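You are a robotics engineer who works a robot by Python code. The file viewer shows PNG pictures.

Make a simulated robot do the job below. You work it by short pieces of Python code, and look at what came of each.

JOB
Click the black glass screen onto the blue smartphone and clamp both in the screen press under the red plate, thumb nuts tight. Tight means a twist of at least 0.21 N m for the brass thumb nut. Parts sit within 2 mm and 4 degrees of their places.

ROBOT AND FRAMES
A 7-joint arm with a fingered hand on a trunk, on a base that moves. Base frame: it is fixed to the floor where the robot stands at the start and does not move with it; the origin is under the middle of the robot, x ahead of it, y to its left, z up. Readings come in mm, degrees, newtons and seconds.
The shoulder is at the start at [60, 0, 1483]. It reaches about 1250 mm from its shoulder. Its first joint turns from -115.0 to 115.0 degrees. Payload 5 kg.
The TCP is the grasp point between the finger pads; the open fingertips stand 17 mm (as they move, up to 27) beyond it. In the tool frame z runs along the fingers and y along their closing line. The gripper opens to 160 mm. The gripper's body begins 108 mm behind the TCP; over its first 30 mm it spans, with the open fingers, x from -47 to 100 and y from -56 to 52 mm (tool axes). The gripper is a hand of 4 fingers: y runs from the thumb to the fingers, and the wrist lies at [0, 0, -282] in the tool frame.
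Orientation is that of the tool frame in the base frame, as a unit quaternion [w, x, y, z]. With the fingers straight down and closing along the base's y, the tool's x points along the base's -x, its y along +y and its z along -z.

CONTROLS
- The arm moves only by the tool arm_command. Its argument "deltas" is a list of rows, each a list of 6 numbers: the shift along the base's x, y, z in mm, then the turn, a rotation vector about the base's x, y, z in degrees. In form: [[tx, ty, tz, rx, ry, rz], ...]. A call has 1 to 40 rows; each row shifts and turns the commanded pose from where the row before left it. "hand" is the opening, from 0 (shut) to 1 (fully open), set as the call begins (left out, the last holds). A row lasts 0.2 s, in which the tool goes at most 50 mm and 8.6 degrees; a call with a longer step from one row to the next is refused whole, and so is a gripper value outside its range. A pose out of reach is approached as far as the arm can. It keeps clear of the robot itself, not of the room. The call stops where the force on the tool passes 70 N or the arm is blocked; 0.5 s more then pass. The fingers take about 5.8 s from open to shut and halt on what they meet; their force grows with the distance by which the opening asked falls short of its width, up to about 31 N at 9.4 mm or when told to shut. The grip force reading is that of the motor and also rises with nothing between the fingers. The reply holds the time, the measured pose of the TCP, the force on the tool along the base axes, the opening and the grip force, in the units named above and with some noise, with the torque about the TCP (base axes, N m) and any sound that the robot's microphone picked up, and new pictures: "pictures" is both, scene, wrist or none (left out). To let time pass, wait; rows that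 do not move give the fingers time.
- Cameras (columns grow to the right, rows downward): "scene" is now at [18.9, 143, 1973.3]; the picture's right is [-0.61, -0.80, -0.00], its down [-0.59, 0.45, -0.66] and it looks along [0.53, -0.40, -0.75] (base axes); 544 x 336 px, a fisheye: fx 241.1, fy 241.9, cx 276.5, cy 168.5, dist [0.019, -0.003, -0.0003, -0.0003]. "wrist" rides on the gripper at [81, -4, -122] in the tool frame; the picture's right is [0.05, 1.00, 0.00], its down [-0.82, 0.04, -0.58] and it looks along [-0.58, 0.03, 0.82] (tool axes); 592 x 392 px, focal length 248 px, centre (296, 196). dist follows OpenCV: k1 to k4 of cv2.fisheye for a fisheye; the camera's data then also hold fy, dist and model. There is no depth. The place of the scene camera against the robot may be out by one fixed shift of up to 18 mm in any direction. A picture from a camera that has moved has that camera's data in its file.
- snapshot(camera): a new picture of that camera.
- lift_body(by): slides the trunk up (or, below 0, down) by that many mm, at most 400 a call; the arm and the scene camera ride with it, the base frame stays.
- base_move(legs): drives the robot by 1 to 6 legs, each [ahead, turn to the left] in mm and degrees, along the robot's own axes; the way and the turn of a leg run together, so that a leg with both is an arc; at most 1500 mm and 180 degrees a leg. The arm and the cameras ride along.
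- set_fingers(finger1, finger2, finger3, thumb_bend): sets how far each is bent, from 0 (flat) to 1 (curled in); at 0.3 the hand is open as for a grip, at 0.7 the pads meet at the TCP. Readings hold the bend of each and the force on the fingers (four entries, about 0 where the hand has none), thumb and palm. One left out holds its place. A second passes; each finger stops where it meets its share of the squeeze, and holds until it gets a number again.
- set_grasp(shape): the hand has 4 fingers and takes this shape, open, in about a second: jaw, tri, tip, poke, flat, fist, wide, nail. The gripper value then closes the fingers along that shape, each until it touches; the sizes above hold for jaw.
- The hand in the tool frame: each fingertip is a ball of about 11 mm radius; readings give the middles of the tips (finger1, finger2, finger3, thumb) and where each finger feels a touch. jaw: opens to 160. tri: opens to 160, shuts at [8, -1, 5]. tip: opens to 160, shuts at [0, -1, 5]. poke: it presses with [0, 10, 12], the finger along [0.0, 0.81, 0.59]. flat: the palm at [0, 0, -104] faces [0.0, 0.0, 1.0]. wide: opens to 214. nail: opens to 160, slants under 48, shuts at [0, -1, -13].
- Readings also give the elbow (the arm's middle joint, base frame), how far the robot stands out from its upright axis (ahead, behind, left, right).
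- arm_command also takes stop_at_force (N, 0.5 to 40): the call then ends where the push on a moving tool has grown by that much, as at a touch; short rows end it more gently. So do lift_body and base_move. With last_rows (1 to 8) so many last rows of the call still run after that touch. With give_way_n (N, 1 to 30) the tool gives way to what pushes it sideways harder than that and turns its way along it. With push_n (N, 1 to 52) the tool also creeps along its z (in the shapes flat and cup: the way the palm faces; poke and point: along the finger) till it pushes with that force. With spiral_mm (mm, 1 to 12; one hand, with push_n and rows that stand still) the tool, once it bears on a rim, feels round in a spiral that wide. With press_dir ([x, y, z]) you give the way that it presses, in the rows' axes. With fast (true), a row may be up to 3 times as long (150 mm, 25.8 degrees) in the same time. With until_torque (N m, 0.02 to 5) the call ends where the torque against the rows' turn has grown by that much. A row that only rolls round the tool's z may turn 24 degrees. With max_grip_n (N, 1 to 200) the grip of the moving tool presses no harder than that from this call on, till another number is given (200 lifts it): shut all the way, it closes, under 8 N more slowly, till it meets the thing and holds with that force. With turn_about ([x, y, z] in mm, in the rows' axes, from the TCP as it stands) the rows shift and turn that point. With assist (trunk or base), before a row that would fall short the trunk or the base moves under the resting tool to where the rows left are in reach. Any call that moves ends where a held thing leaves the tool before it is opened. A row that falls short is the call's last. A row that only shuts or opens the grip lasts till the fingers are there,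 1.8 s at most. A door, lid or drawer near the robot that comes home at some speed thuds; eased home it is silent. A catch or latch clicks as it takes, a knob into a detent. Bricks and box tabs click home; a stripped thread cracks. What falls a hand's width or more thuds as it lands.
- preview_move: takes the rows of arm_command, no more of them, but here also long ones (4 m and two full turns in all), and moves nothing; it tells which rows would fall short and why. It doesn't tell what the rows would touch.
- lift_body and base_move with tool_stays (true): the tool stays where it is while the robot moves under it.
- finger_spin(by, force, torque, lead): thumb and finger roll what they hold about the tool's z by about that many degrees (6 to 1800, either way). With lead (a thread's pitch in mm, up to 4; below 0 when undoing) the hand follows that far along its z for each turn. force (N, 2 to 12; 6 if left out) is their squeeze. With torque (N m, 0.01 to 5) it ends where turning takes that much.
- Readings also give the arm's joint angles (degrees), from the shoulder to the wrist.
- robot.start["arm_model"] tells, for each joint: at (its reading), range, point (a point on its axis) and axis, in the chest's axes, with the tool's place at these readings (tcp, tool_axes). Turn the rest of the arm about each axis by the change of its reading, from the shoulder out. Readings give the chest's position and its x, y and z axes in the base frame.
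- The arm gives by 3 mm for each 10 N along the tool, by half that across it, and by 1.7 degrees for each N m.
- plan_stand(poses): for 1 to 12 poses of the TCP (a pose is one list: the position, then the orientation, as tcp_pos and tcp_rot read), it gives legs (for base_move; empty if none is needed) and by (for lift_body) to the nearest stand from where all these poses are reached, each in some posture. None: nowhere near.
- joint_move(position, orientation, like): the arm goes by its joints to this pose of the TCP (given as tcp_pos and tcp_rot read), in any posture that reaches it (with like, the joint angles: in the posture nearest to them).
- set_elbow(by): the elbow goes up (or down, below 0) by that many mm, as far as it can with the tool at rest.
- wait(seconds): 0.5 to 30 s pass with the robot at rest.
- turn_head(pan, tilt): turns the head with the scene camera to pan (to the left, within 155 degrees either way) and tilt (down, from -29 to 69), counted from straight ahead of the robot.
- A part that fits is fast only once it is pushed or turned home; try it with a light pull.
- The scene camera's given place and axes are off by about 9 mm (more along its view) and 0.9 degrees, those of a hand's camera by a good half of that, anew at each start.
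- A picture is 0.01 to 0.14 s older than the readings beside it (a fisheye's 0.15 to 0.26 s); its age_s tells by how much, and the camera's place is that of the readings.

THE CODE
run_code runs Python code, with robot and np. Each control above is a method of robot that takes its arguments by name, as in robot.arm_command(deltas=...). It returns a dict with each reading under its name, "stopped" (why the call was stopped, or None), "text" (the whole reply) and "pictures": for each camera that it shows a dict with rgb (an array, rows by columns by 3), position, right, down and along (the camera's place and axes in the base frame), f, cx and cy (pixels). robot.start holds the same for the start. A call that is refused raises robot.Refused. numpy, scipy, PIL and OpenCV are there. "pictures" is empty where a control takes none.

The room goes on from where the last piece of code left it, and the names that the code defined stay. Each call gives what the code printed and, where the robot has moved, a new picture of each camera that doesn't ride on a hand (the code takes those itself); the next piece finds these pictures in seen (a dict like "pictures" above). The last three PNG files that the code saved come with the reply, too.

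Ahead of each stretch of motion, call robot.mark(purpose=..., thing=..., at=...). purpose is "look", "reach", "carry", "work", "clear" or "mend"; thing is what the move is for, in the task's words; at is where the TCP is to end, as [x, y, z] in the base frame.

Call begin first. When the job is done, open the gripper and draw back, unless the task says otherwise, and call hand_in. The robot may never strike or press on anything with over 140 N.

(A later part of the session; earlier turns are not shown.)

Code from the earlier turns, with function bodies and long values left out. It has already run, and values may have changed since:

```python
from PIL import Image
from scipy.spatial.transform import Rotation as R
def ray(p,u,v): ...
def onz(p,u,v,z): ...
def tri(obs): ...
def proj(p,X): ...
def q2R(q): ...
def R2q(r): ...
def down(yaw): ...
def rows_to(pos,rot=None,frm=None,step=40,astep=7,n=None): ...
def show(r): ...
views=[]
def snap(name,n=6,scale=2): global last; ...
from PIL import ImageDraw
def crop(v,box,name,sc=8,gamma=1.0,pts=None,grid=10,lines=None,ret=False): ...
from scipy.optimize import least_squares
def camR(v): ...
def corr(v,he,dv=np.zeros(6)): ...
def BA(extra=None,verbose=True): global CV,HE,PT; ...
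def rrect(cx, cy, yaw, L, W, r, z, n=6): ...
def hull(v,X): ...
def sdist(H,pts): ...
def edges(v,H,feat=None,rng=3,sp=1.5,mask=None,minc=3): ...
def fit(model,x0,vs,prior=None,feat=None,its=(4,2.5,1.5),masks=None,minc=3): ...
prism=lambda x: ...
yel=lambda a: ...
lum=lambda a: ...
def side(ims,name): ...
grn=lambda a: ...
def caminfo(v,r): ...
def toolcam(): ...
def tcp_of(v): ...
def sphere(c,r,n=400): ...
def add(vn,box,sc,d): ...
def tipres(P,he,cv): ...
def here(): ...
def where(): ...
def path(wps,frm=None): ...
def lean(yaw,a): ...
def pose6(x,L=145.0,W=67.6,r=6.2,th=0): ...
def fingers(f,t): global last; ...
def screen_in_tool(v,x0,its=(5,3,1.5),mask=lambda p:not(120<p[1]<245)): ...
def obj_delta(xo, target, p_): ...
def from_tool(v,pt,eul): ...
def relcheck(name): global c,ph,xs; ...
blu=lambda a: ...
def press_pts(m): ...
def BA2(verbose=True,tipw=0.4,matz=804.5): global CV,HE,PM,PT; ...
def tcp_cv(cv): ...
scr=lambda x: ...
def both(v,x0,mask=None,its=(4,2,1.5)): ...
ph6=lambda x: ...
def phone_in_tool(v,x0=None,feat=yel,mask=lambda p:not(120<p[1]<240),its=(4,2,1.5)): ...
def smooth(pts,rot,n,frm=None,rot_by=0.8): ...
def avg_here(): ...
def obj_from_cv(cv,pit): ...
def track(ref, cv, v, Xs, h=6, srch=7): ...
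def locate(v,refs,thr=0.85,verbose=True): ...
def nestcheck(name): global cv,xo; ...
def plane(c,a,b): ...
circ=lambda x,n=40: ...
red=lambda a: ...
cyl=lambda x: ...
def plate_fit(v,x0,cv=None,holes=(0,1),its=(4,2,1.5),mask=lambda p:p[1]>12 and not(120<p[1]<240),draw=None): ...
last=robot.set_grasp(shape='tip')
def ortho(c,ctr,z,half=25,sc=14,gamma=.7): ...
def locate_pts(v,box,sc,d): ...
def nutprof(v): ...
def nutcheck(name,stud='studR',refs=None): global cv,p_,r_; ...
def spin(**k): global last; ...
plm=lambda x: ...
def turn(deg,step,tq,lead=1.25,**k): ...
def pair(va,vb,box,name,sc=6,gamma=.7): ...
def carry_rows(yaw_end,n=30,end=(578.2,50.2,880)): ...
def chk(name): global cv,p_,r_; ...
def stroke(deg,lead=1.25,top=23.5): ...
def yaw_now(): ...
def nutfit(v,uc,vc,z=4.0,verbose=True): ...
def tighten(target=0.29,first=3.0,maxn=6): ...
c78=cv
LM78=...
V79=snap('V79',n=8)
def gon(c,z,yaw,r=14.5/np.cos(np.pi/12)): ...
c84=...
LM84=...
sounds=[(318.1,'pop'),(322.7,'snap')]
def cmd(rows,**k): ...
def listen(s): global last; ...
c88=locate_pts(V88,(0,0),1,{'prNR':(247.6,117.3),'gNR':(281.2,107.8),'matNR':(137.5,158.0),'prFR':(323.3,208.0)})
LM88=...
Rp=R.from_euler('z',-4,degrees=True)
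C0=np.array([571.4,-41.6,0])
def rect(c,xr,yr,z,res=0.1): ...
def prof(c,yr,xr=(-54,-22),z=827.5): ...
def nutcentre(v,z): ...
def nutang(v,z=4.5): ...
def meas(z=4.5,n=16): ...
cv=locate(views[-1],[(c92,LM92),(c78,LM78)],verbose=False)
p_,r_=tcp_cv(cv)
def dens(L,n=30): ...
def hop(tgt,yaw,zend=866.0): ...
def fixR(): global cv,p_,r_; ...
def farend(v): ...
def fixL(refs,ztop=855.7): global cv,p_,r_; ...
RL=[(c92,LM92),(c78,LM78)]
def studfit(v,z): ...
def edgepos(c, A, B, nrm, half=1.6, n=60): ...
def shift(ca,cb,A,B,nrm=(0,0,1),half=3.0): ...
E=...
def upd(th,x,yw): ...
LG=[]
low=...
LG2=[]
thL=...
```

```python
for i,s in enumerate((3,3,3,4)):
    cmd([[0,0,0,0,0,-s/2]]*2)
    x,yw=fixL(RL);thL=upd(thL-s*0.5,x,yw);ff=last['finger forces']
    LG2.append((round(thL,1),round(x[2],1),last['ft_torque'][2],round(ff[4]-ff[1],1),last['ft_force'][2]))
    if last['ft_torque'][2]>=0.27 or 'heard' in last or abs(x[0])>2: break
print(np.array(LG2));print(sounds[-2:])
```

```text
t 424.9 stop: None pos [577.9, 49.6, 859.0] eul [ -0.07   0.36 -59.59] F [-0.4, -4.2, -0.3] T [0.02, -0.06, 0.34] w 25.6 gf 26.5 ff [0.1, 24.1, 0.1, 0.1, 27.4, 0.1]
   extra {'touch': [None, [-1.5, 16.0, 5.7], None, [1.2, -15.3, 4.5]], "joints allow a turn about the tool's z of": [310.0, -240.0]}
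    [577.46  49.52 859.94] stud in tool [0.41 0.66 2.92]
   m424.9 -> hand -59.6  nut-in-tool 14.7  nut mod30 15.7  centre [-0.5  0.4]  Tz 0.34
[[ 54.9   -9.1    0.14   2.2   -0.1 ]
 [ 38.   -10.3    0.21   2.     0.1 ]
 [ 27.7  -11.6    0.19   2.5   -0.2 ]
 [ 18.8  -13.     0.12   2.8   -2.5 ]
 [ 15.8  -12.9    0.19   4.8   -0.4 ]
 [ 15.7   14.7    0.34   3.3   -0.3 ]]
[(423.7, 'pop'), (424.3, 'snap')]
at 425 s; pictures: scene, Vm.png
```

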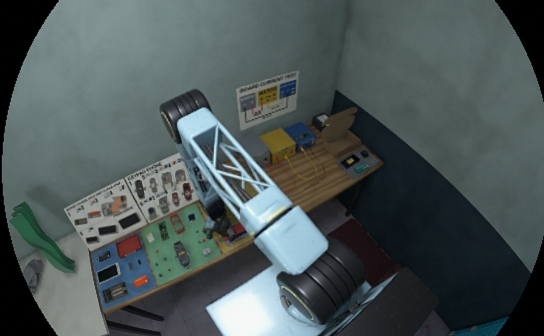

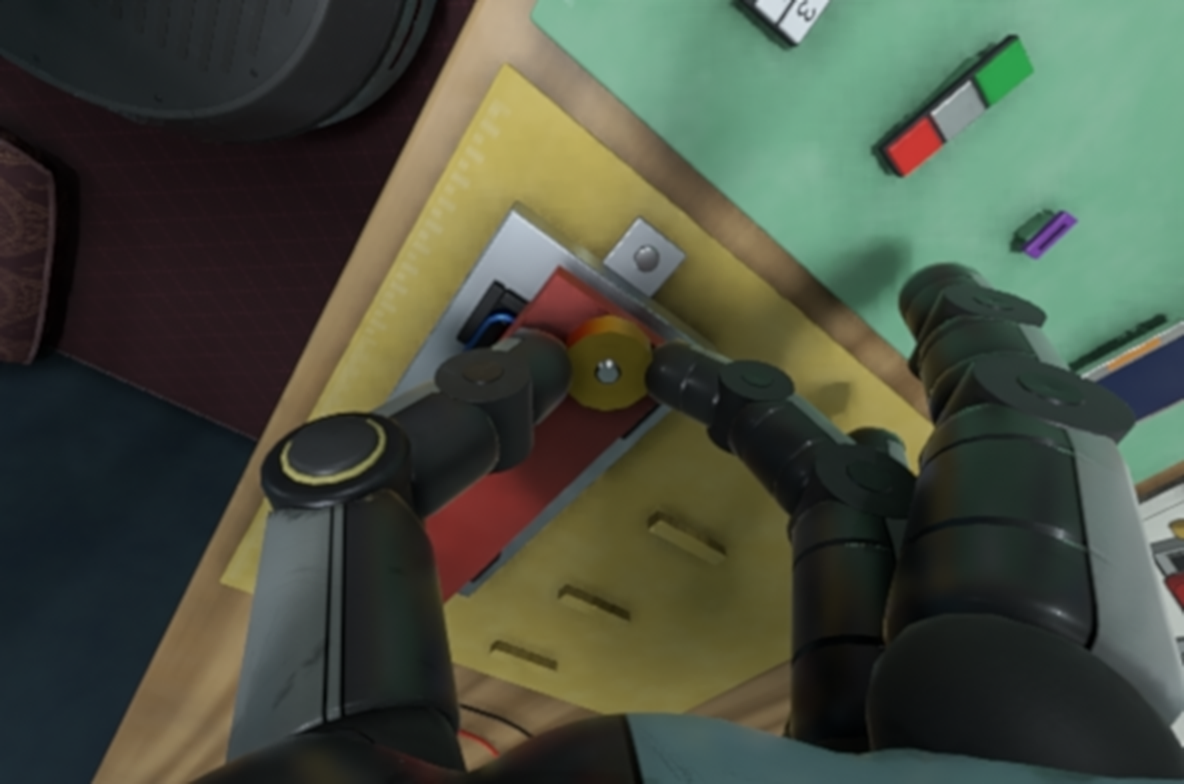

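```python
VV={v['name']:v for v in views}
def W3(P): return Rp.apply(np.atleast_2d(P))+C0
ref=locate(V79,[(c78,LM78)],verbose=False)
FIX=[((-49.5,-95,817.5),(-49.5,-50,817.5),(1,0,0)),((-49.5,-25,817.5),(-49.5,25,817.5),(1,0,0)),((-49.5,50,817.5),(-49.5,98,817.5),(1,0,0)),
     ((-41.3,-78,823.7),(-41.3,-56,823.7),(1,0,0)),((-41.3,56,823.7),(-41.3,78,823.7),(1,0,0)),
     ((-47,104.6,817.5),(-25,104.6,817.5),(0,1,0)),((-10,126.8,807.5),(10,126.8,807.5),(0,1,0)),
     ((-74.8,-20,804.2),(-74.8,50,804.2),(1,0,0)),((-74.8,60,804.2),(-74.8,130,804.2),(1,0,0)),
     ((-70,136,804.2),(-10,136,804.2),(0,1,0)),((90,136,804.2),(270,136,804.2),(0,1,0)),((284,40,804.2),(284,125,804.2),(1,0,0)),((284,-195,804.2),(284,-130,804.2),(1,0,0)),((120,-206.6,804.2),(270,-206.6,804.2),(0,1,0))]
def refine(v):
    c=locate(v,[(c78,LM78)],verbose=False)
    for it in range(2):
        obs=[]
        for A,B,n in FIX:
            A=np.array(A,float);B=np.array(B,float);n=np.array(n,float)
            q=proj(c,W3([A,B]))
            if (q<3).any() or (q[:,0]>588).any() or (q[:,1]>388).any(): continue
            sc=np.linalg.norm(proj(c,W3((A+B)/2+n))-proj(c,W3((A+B)/2)));k=max(1,1.2/sc)
            s=shift(ref,c,A,B,tuple(n*k))*k
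            M=(A+B)/2;t=q[1]-q[0];t/=np.linalg.norm(t);obs.append((W3(M),proj(c,W3(M+s*n))[0],np.array([-t[1],t[0]])))
        def mk(d):
            cc=dict(c);Rr=R.from_rotvec(d[3:],degrees=True);cc['position']=c['position']+d[:3]
            for k in('right','down','along'): cc[k]=Rr.apply(c[k])
            return cc
        f=lambda d:np.r_[[((proj(mk(d),X)[0]-u)@nn)/0.06 for X,u,nn in obs],d[:3]/0.7,d[3:]/0.2]
        s=least_squares(f,np.zeros(6),loss='cauchy',f_scale=2);c=mk(s.x)
    return c,np.median(np.abs(s.fun[:-6]))*0.06
for n in ('V78','V79','V80','V81','m364.5','m365.2','m367.3','m368.7','m369.3','m405.1','m406.1','m406.8','m407.5','m409.2','m416.0','m417.2','m417.8','m418.4','m419.0','m419.6'):
    c,e=refine(VV[n]);VV[n]['cf']=c
    o=[shift(ref,c,*E[k]) for k in ('rim R','rim M','rim L','plate low R','plate low L','plate top R','plate top M','plate top L')]
    o+= [shift(ref,c,(28.6,-100,841.4),(28.6,-60,841.4)),shift(ref,c,(-25,103.3,841.4),(-12,103.3,841.4),(0,1,0))]
    print('%7s err %.2f rim %s  low %s  top %s  farR %s endL(y) %s'%(n,e,np.array(o[:3]),np.array(o[3:5]),np.array(o[5:8]),o[8],o[9]))
```

```text
V78 err 0.02 rim [-0.04 -0.46 -0.08]  low [-0.04  0.02]  top [0.68 0.1  0.14]  farR 0.04 endL(y) 0.06
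    V79 err 0.00 rim [0. 0. 0.]  low [0. 0.]  top [0. 0. 0.]  farR 0.0 endL(y) 0.0
    V80 err 0.04 rim [ 0.   -0.24 -0.24]  low [-0.26 -0.1 ]  top [ 0.06  0.14 -0.16]  farR -0.04 endL(y) 0.42
    V81 err 0.04 rim [-0.04 -0.08 -0.14]  low [-0.38 -0.12]  top [ 0.06  0.2  -0.08]  farR -0.14 endL(y) 0.32
 m364.5 err 0.03 rim [-0.18  0.08 -0.14]  low [-0.56 -0.42]  top [-0.06 -0.18 -0.22]  farR -0.3 endL(y) -0.42
 m365.2 err 0.02 rim [-0.18  0.14 -0.16]  low [-0.34 -0.22]  top [-0.08 -0.08 -0.18]  farR -0.2 endL(y) -0.34
 m367.3 err 0.02 rim [-0.2  -0.04 -0.22]  low [-0.26 -0.12]  top [ 0.06  0.06 -0.1 ]  farR -0.14 endL(y) -0.32
 m368.7 err 0.02 rim [-0.18  0.26 -0.06]  low [-0.24 -0.16]  top [-0.24 -0.16 -0.04]  farR -0.16 endL(y) 0.1
 m369.3 err 0.03 rim [-0.22  0.02 -0.1 ]  low [-0.56 -0.28]  top [-0.16 -0.36 -0.14]  farR -0.26 endL(y) 0.02
 m405.1 err 0.07 rim [-0.22 -0.14 -0.14]  low [-0.18  0.4 ]  top [0.14 0.46 0.46]  farR -0.04 endL(y) 0.52
 m406.1 err 0.02 rim [-0.06 -0.22 -0.22]  low [-0.02  0.48]  top [0.26 0.5  0.48]  farR -0.02 endL(y) 0.12
 m406.8 err 0.03 rim [-0.24  0.1   0.06]  low [0.08 0.52]  top [0.1  0.5  0.52]  farR -0.04 endL(y) 0.8
 m407.5 err 0.02 rim [-0.16 -0.04 -0.08]  low [0.16 0.58]  top [0.24 0.56 0.58]  farR 0.02 endL(y) 0.8
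 m409.2 err 0.03 rim [-0.14 -0.08 -0.12]  low [0.08 0.58]  top [0.22 0.54 0.52]  farR 0.02 endL(y) 0.8
 m416.0 err 0.03 rim [-0.22 -0.34 -0.28]  low [0.08 0.46]  top [0.14 0.44 0.52]  farR -0.06 endL(y) -0.12
 m417.2 err 0.02 rim [-0.08  0.2   0.1 ]  low [0.48 0.72]  top [0.24 0.64 0.56]  farR 0.24 endL(y) 0.16
 m417.8 err 0.00 rim [-0.28  0.62  0.04]  low [0.28 0.6 ]  top [0.08 0.52 0.7 ]  farR 0.08 endL(y) 0.16
 m418.4 err 0.02 rim [-0.18  0.   -0.04]  low [0.2  0.54]  top [0.36 0.4  0.64]  farR 0.08 endL(y) 0.14
 m419.0 err 0.01 rim [-0.22 -0.02 -0.08]  low [-0.02  0.32]  top [0.22 0.16 0.5 ]  farR -0.08 endL(y) 0.12
 m419.6 err 0.02 rim [-0.18  0.22 -0.06]  low [-0.26  0.3 ]  top [-0.14  0.    0.48]  farR -0.12 endL(y) -0.08
at 425 s; pictures: none, as the robot has not moved
```

```python
robot.mark(purpose='clear',thing='second brass thumb nut',at=[577.8,50,880])
cmd([[0,0,0,0,0,0]]*3+[[0,0,0.5,0,0,0],[0,0,1.0,0,0,0]],hand=0.26)
x,yw=fixL(RL)
robot.mark(purpose='reach',thing='first brass thumb nut',at=[565.0,-133.4,859.8])
rows,mn=hop(PT['studR']+[0.3,0.3,0],14.5,865)
if mn>2:
    cmd(rows);where();print(last['joint angles'])
    RR=[(c84,LM84),(c88,LM88)]
    def fixR():
        global cv,p_,r_
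        v=snap('Vm',n=16);v['name']='m%.1f'%last['time'];v['rd']=last
        cv=locate(v,RR,verbose=False);p_,r_=tcp_cv(cv);v['cv']=cv;print('   ',p_,'stud in tool',r_.inv().apply(PT['studR']-p_))
        return nutang(v,p_[2]-856.0)
    x,yw=fixR()
print(sounds[-3:])
```

```text
t 427.4 stop: None pos [579.0, 50.7, 859.6] eul [ -0.02   0.26 -60.41] F [0.0, -0.4, 0.4] T [0.0, 0.02, 0.01] w 42.1 gf 0.1 ff [0.0, 0.1, 0.1, 0.1, 0.0, 0.1]
   extra {"joints allow a turn about the tool's z of": [310.0, -240.0], 'heard': 'pop'}
    [577.89  50.52 861.36] stud in tool [-0.25 -0.21  4.33]
   m427.4 -> hand -60.3  nut-in-tool 13.8  nut mod30 15.9  centre [-1.2 -0.5]  Tz 0.01
clearance 3.1 max row [ 2.46 33.06  9.    0.01  0.02  6.68]
t 430.6 stop: None pos [566.3, -133.0, 865.9] eul [-0.2   0.26 14.36] F [-0.8, 0.6, -0.4] T [-0.05, -0.02, 0.05] w 42.5 gf 0.0 ff [0.1, 0.1, 0.1, 0.1, 0.0, 0.0]
   extra {"joints allow a turn about the tool's z of": [360.0, -150.0]}
  TCP [ 565.71 -132.96  866.35] [-0.19  0.24 14.5 ]
[13.8, 71.0, -0.8, 109.6, -47.3, -0.8, -71.2]
    [ 565.28 -133.34  866.72] stud in tool [0.26 0.02 9.69]
   m430.6 -> hand 14.5  nut-in-tool 0.8  nut mod30 13.7  centre [-0.5  0.5]  Tz 0.05
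[(423.7, 'pop'), (424.3, 'snap'), (427.4, 'pop')]
at 431 s; pictures: scene, Vm.png
```

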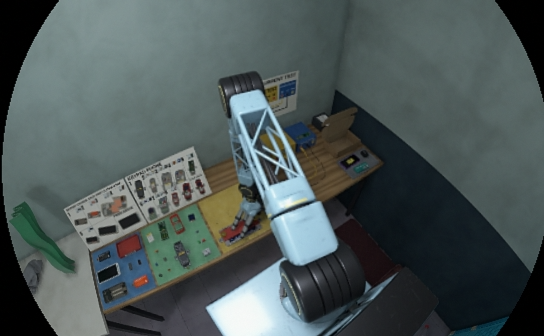

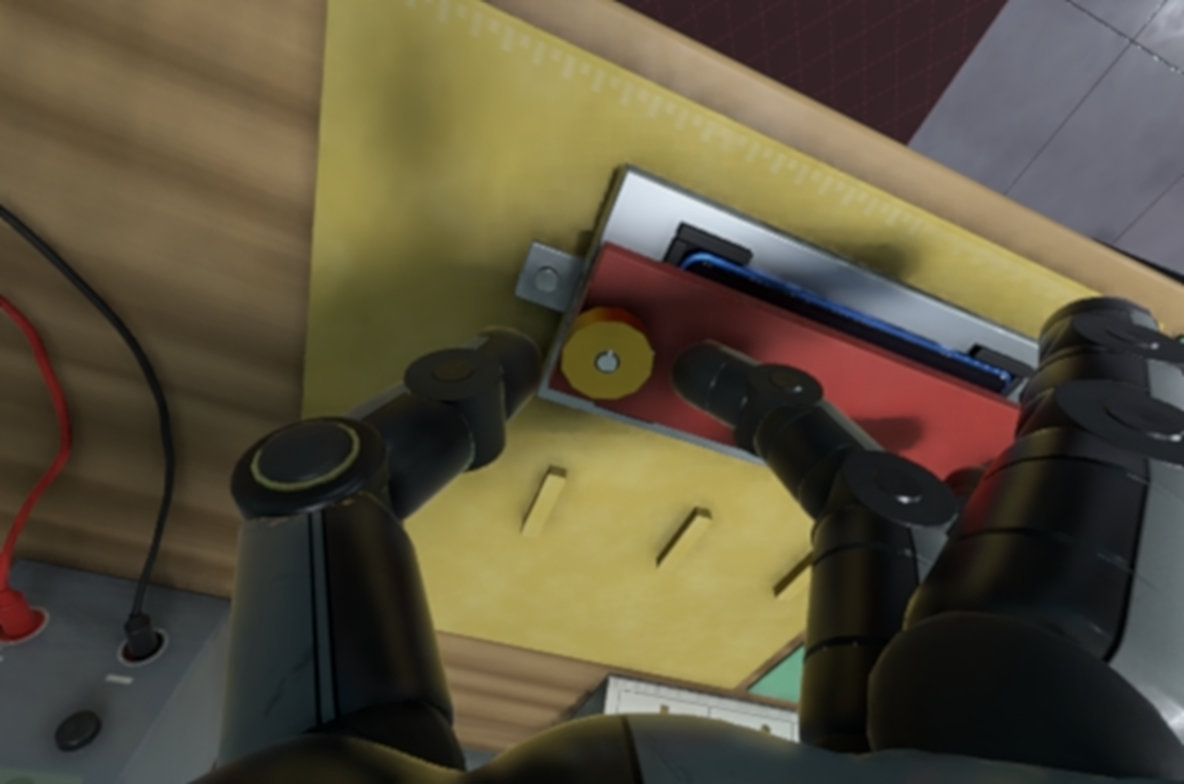

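```python
robot.mark(purpose='work',thing='first brass thumb nut (tighten)',at=[565.0,-133.4,860.2])
cmd([[0,0,-2.6,0,0,0],[0,0,-2.5,0,0,0],[0,0,-1.1,0,0,0]]+[[0]*6]*2,hand=0,max_grip_n=28);print(last['fingertips'])
if last['grip_force']<20: cmd([[0]*6]*2)
x,yw=fixR();thR=upd(74,x,yw);LG3=[]
for i,s in enumerate((15,14,12,9,4,3,3,3,3)):
    n=max(2,int(np.ceil(s/5)))
    cmd([[0,0,0,0,0,-s/n]]*n)
    x,yw=fixR();thR=upd(thR-s*0.8,x,yw);ff=last['finger forces']
    LG3.append((round(thR,1),round(x[2],1),last['ft_torque'][2],round(ff[4]-ff[1],1),last['ft_force'][2]))
    if last['ft_torque'][2]>=0.29 or abs(x[0])>2.5: break
print(np.array(LG3));print(sounds[-3:])
```

```text
t 432.0 stop: None pos [565.0, -135.1, 858.2] eul [-0.07  0.36 14.36] F [-0.5, -0.2, 0.2] T [0.08, 0.03, 0.08] w 26.7 gf 28.0 ff [0.1, 24.4, 0.0, 0.0, 22.8, 0.1]
   extra {'mean force': [-0.12, 0.69, 1.16], 'touch': [None, [-0.9, 15.7, 5.9], None, [0.9, -13.9, 2.5]], "joints allow a turn about the tool's z of": [360.0, -150.0], 'heard': 'snap'}
[[29.7, 115.3, -6.3], [0.0, 21.6, 4.7], [-30.5, 115.9, -8.5], [-0.1, -22.8, 2.9]]
    [ 564.67 -134.69  858.98] stud in tool [-0.62  1.12  1.95]
   m432.0 -> hand 14.4  nut-in-tool 2.7  nut mod30 11.7  centre [-1.1  1.1]  Tz 0.08
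t 433.0 stop: None pos [564.8, -135.0, 858.2] eul [-0.    0.57 -0.23] F [-0.4, -1.0, 1.1] T [0.11, -0.01, 0.22] w 26.5 gf 28.7 ff [0.0, 27.4, 0.1, 0.0, 26.0, 0.1]
   extra {'touch': [None, [-0.8, 15.6, 5.5], None, [0.8, -14.3, 2.8]], "joints allow a turn about the tool's z of": [360.0, -180.0]}
    [ 563.75 -134.36  860.36] stud in tool [-1.27  0.93  3.31]
   m433.0 -> hand -0.3  nut-in-tool -0.3  nut mod30 0.0  centre [-2.   1.2]  Tz 0.22
t 433.9 stop: None pos [564.6, -135.1, 858.2] eul [  0.2    0.26 -14.01] F [0.3, 0.7, -0.6] T [0.04, 0.0, 0.25] w 26.5 gf 27.7 ff [0.1, 27.4, 0.0, 0.0, 25.7, 0.1]
   extra {'touch': [None, [-1.3, 16.3, 6.2], None, [1.7, -14.0, 2.7]], "joints allow a turn about the tool's z of": [360.0, -180.0]}
    [ 563.47 -134.18  860.08] stud in tool [-1.33  1.07  3.04]
   m433.9 -> hand -13.9  nut-in-tool -0.9  nut mod30 17.0  centre [-1.7  1.3]  Tz 0.25
t 435.0 stop: None pos [564.5, -135.0, 858.1] eul [  0.06   0.25 -26.35] F [0.2, 0.5, -0.1] T [0.12, -0.02, 0.28] w 26.5 gf 28.0 ff [0.0, 28.0, 0.0, 0.1, 26.1, 0.1]
   extra {'touch': [None, [-1.8, 15.1, 5.7], None, [2.1, -14.6, 2.4]], "joints allow a turn about the tool's z of": [350.0, -190.0]}
    [ 563.31 -133.99  859.79] stud in tool [-1.29  1.24  2.75]
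   m435.0 -> hand -26.3  nut-in-tool -2.2  nut mod30 5.9  centre [-1.6  1.2]  Tz 0.28
t 436.0 stop: None pos [565.3, -134.4, 859.4] eul [ -0.03   0.47 -34.91] F [-0.2, 0.8, -0.4] T [0.06, -0.04, 0.32] w 26.5 gf 28.1 ff [0.1, 26.4, 0.0, 0.0, 25.6, 0.1]
   extra {'touch': [None, [-0.7, 16.2, 5.1], None, [2.0, -14.0, 3.2]], "joints allow a turn about the tool's z of": [340.0, -200.0]}
    [ 562.97 -134.    860.17] stud in tool [-1.36  1.61  3.14]
   m436.0 -> hand -34.8  nut-in-tool -1.9  nut mod30 27.0  centre [-1.6  1.4]  Tz 0.32
[[60.   -0.3   0.22 -1.4   1.1 ]
 [47.   -0.9   0.25 -1.7  -0.6 ]
 [35.9  -2.2   0.28 -1.9  -0.1 ]
 [27.   -1.9   0.32 -0.8  -0.4 ]]
[(424.3, 'snap'), (427.4, 'pop'), (432.0, 'snap')]
at 436 s; pictures: scene, Vm.png
```

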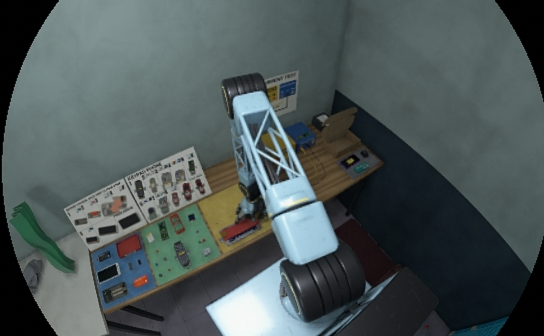

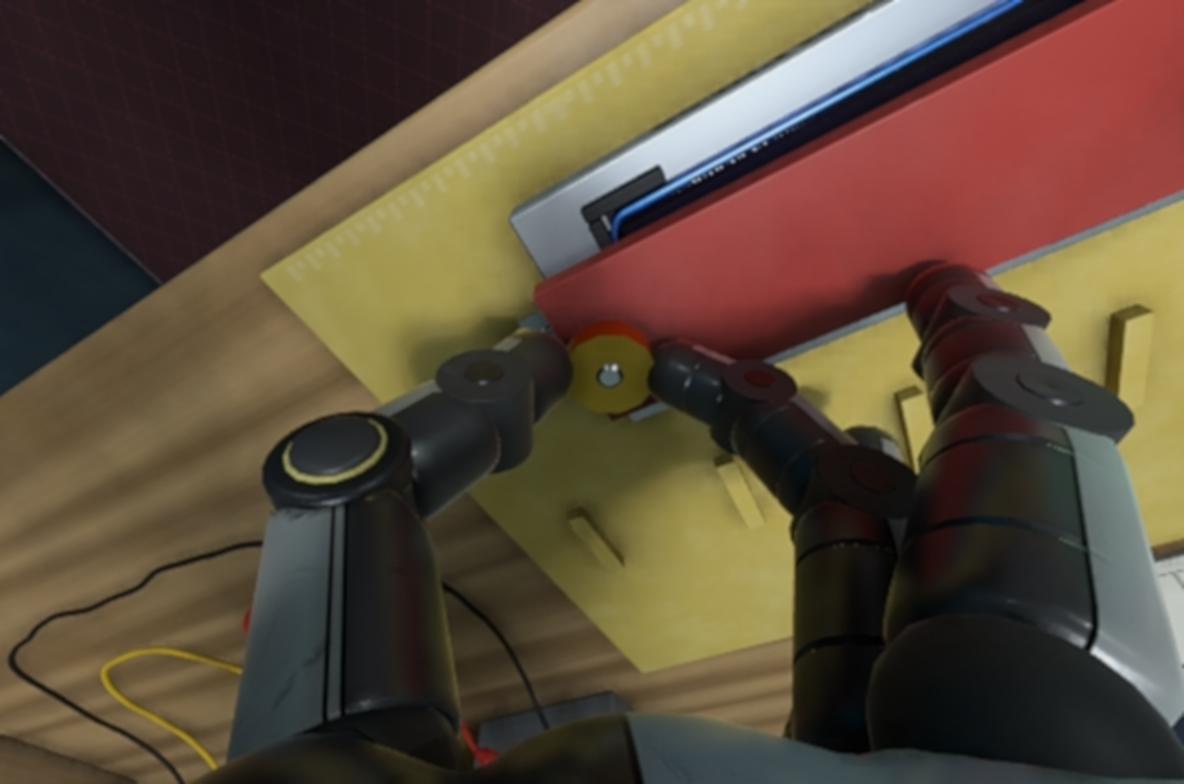

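```python
for i,s in enumerate((6,3,2)):
    cmd([[0,0,0.05,0,0,-s/2]]*2)
    x,yw=fixR();thR=upd(thR-s*0.5,x,yw);ff=last['finger forces']
    LG3.append((round(thR,1),round(x[2],1),last['ft_torque'][2],round(ff[4]-ff[1],1),last['ft_force'][2]))
    if last['ft_torque'][2]>=0.42 or abs(x[0])>2.7: break
print(np.array(LG3));print(sounds[-3:])
```

```text
t 436.7 stop: None pos [565.3, -134.3, 859.4] eul [  0.09   0.4  -40.96] F [-0.4, -0.3, -2.1] T [0.05, 0.03, 0.25] w 26.5 gf 27.8 ff [0.0, 25.9, 0.0, 0.0, 26.1, 0.0]
   extra {'touch': [None, [-1.3, 14.9, 5.1], None, [2.3, -13.8, 3.0]], "joints allow a turn about the tool's z of": [350.0, -220.0]}
    [ 563.   -133.82  859.84] stud in tool [-1.28  1.58  2.81]
   m436.7 -> hand -41.1  nut-in-tool -1.4  nut mod30 20.4  centre [-1.2  1.2]  Tz 0.25
t 437.3 stop: None pos [565.3, -134.3, 859.4] eul [  0.04   0.51 -43.9 ] F [-0.8, -0.1, -0.5] T [0.05, -0.07, 0.27] w 26.5 gf 27.9 ff [0.0, 25.9, 0.0, 0.0, 26.2, 0.0]
   extra {'touch': [None, [-0.8, 15.2, 5.8], None, [1.8, -14.0, 3.3]], "joints allow a turn about the tool's z of": [330.0, -210.0]}
    [ 562.91 -133.8   859.74] stud in tool [-1.28  1.7   2.7 ]
   m437.3 -> hand -44.0  nut-in-tool -2.2  nut mod30 18.2  centre [-1.2  1.1]  Tz 0.27
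t 437.9 stop: None pos [565.5, -134.3, 859.4] eul [  0.12   0.3  -46.05] F [-2.6, -0.3, 0.3] T [0.05, 0.02, 0.09] w 26.5 gf 27.5 ff [0.0, 24.4, 0.0, 0.0, 25.4, 0.0]
   extra {'touch': [None, [-1.1, 14.5, 5.0], None, [1.1, -14.3, 3.0]], "joints allow a turn about the tool's z of": [330.0, -210.0]}
    [ 563.2  -133.77  859.4 ] stud in tool [-1.02  1.51  2.37]
   m437.9 -> hand -46.1  nut-in-tool 0.3  nut mod30 13.6  centre [-0.8  1.1]  Tz 0.09
[[60.   -0.3   0.22 -1.4   1.1 ]
 [47.   -0.9   0.25 -1.7  -0.6 ]
 [35.9  -2.2   0.28 -1.9  -0.1 ]
 [27.   -1.9   0.32 -0.8  -0.4 ]
 [20.4  -1.4   0.25  0.2  -2.1 ]
 [18.2  -2.2   0.27  0.3  -0.5 ]
 [13.6   0.3   0.09  1.    0.3 ]]
[(424.3, 'snap'), (427.4, 'pop'), (432.0, 'snap')]
at 438 s; pictures: scene, Vm.png
```

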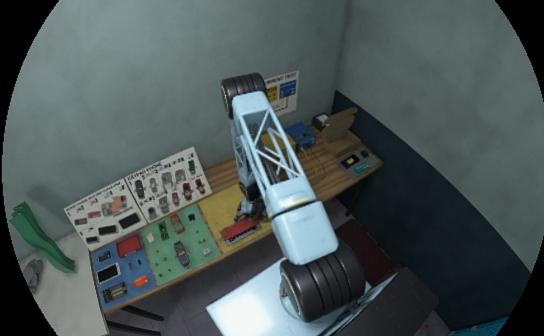

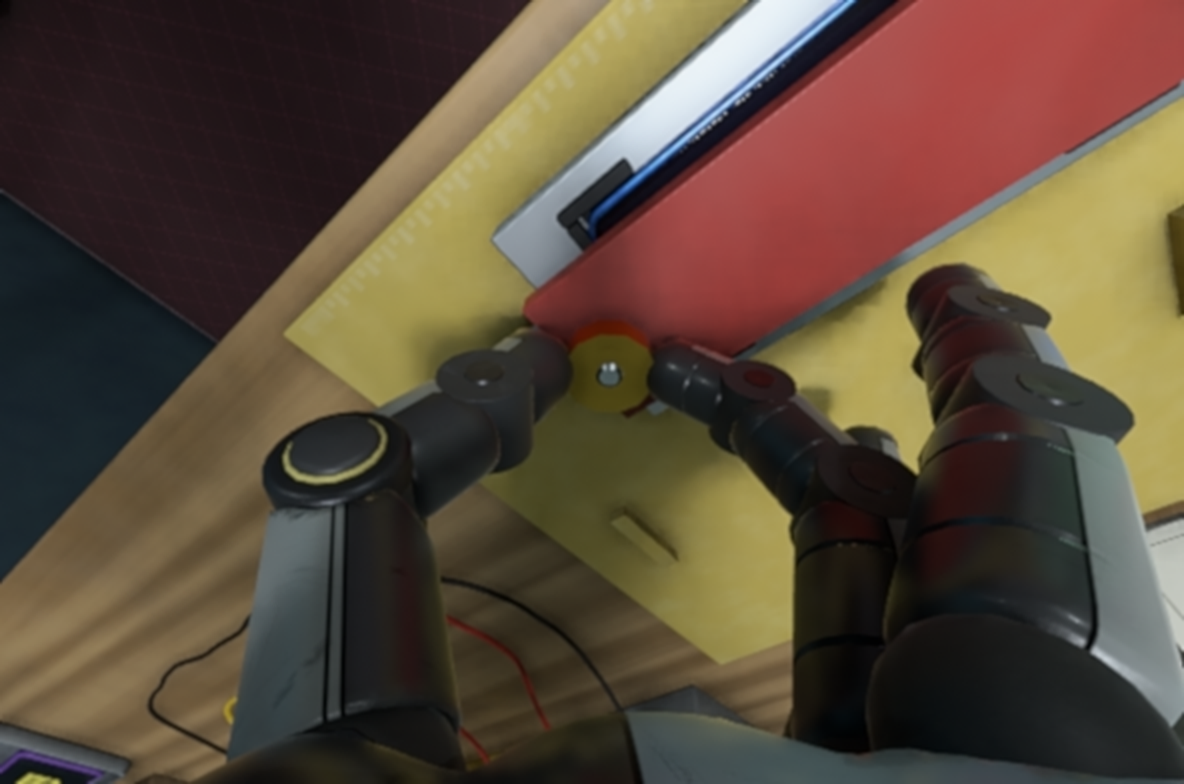

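```python
names=['v0','v1','v3','v4','v5','v6','v19','v22','v23','v24','v26','v29']
for j in range(3):
    M=Image.new('RGB',(1184,784))
    for i,n in enumerate(names[4*j:4*j+4]):
        im=Image.fromarray((np.clip(VV[n]['rgb']/255,0,1)**.75*255).astype(np.uint8));ImageDraw.Draw(im).text((2,2),n,fill='white');M.paste(im,(i%2*592,i//2*392))
    M.save('c%d.png'%(j+1))
```

```text
at 438 s; pictures: c1.png, c2.png, c3.png
```

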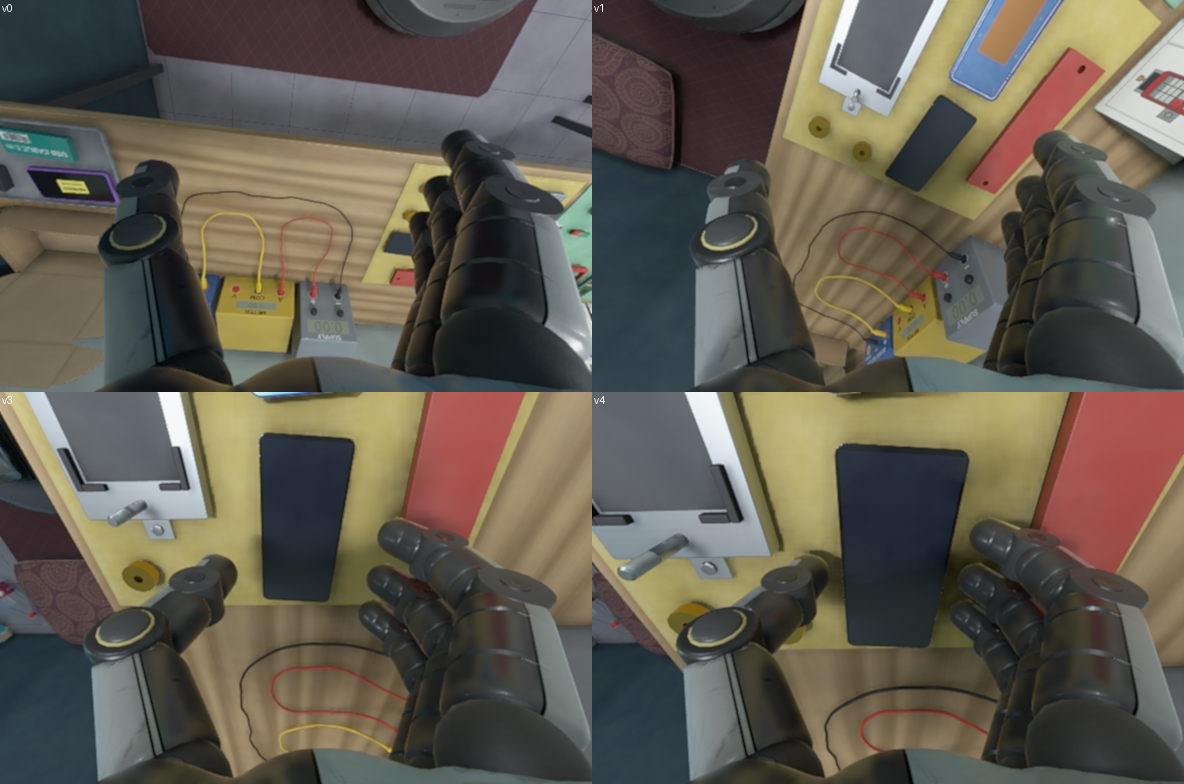

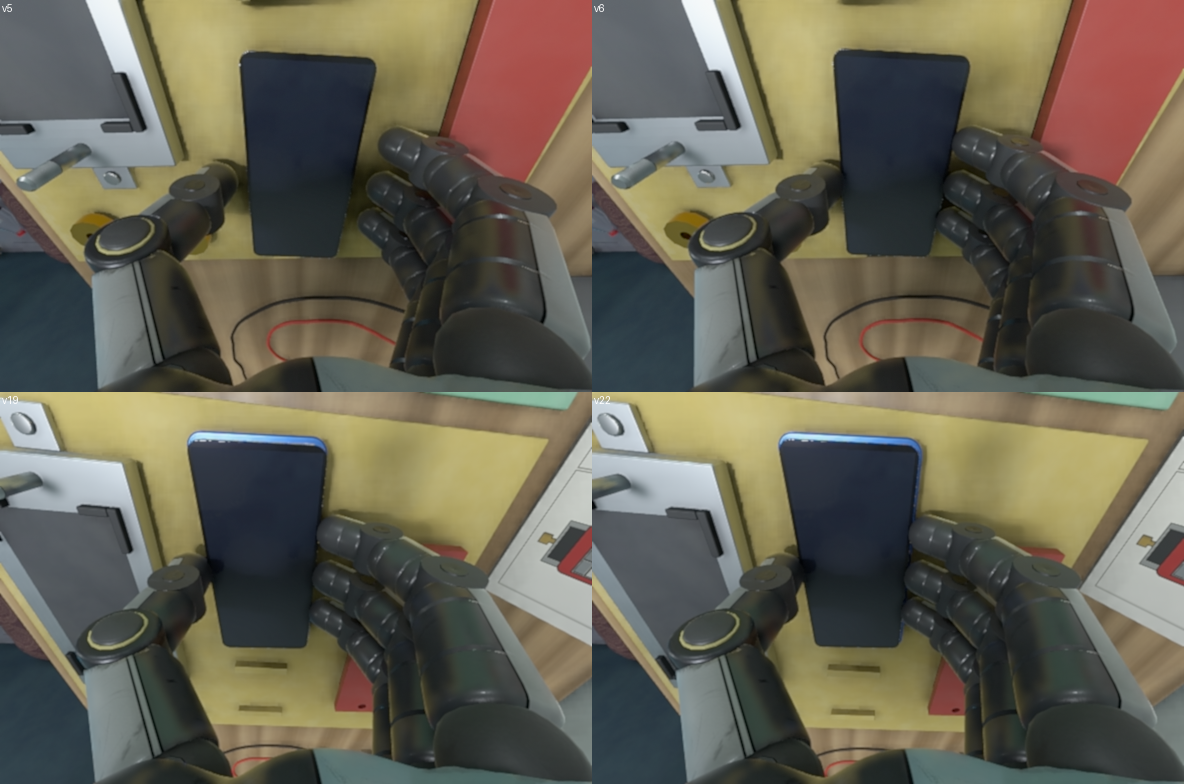

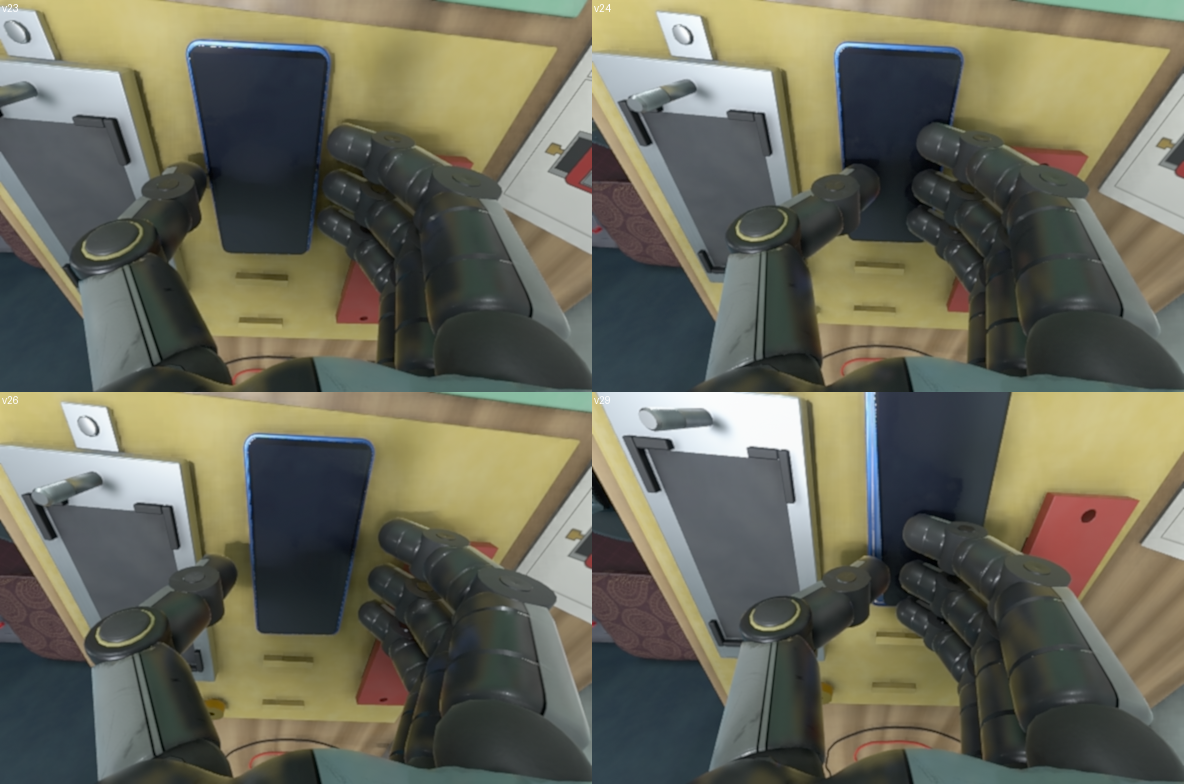

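```python
def endview(n,ctr,z=819.5):
    v=VV[n];c=corr(v,HE);u=proj(c,np.array([[*ctr,z]]))[0]
    im=crop(v,(u[0]-80,u[1]-12,u[0]+80,u[1]+22),'',sc=7,gamma=.5,ret=True);ImageDraw.Draw(im).text((40,30),n+' cam '+str(np.round(c['position'],1)),fill='red');return im
def stack(ims,name):
    M=Image.new('RGB',(max(i.width for i in ims),sum(i.height for i in ims)));y=0
    for im in ims: M.paste(im,(0,y));y+=im.height
    M.save(name+'.png')
stack([endview(n,(700.5,74)) for n in ('v23','v24','v25','v26','v33')],'c1')
M=Image.new('RGB',(1184,784))
for i,n in enumerate(('v2','v16','v17','v18')):
    im=Image.fromarray((np.clip(VV[n]['rgb']/255,0,1)**.75*255).astype(np.uint8));ImageDraw.Draw(im).text((2,2),n,fill='white');M.paste(im,(i%2*592,i//2*392))
M.save('c2.png')
stack([crop(VV['v5'],(230,40,390,80),'',sc=7,gamma=.45,ret=True),crop(VV['v1'],(340,0,500,110),'',sc=7,gamma=.8,ret=True)],'c3')
```

```text
at 438 s; pictures: c1.png, c2.png, c3.png
```

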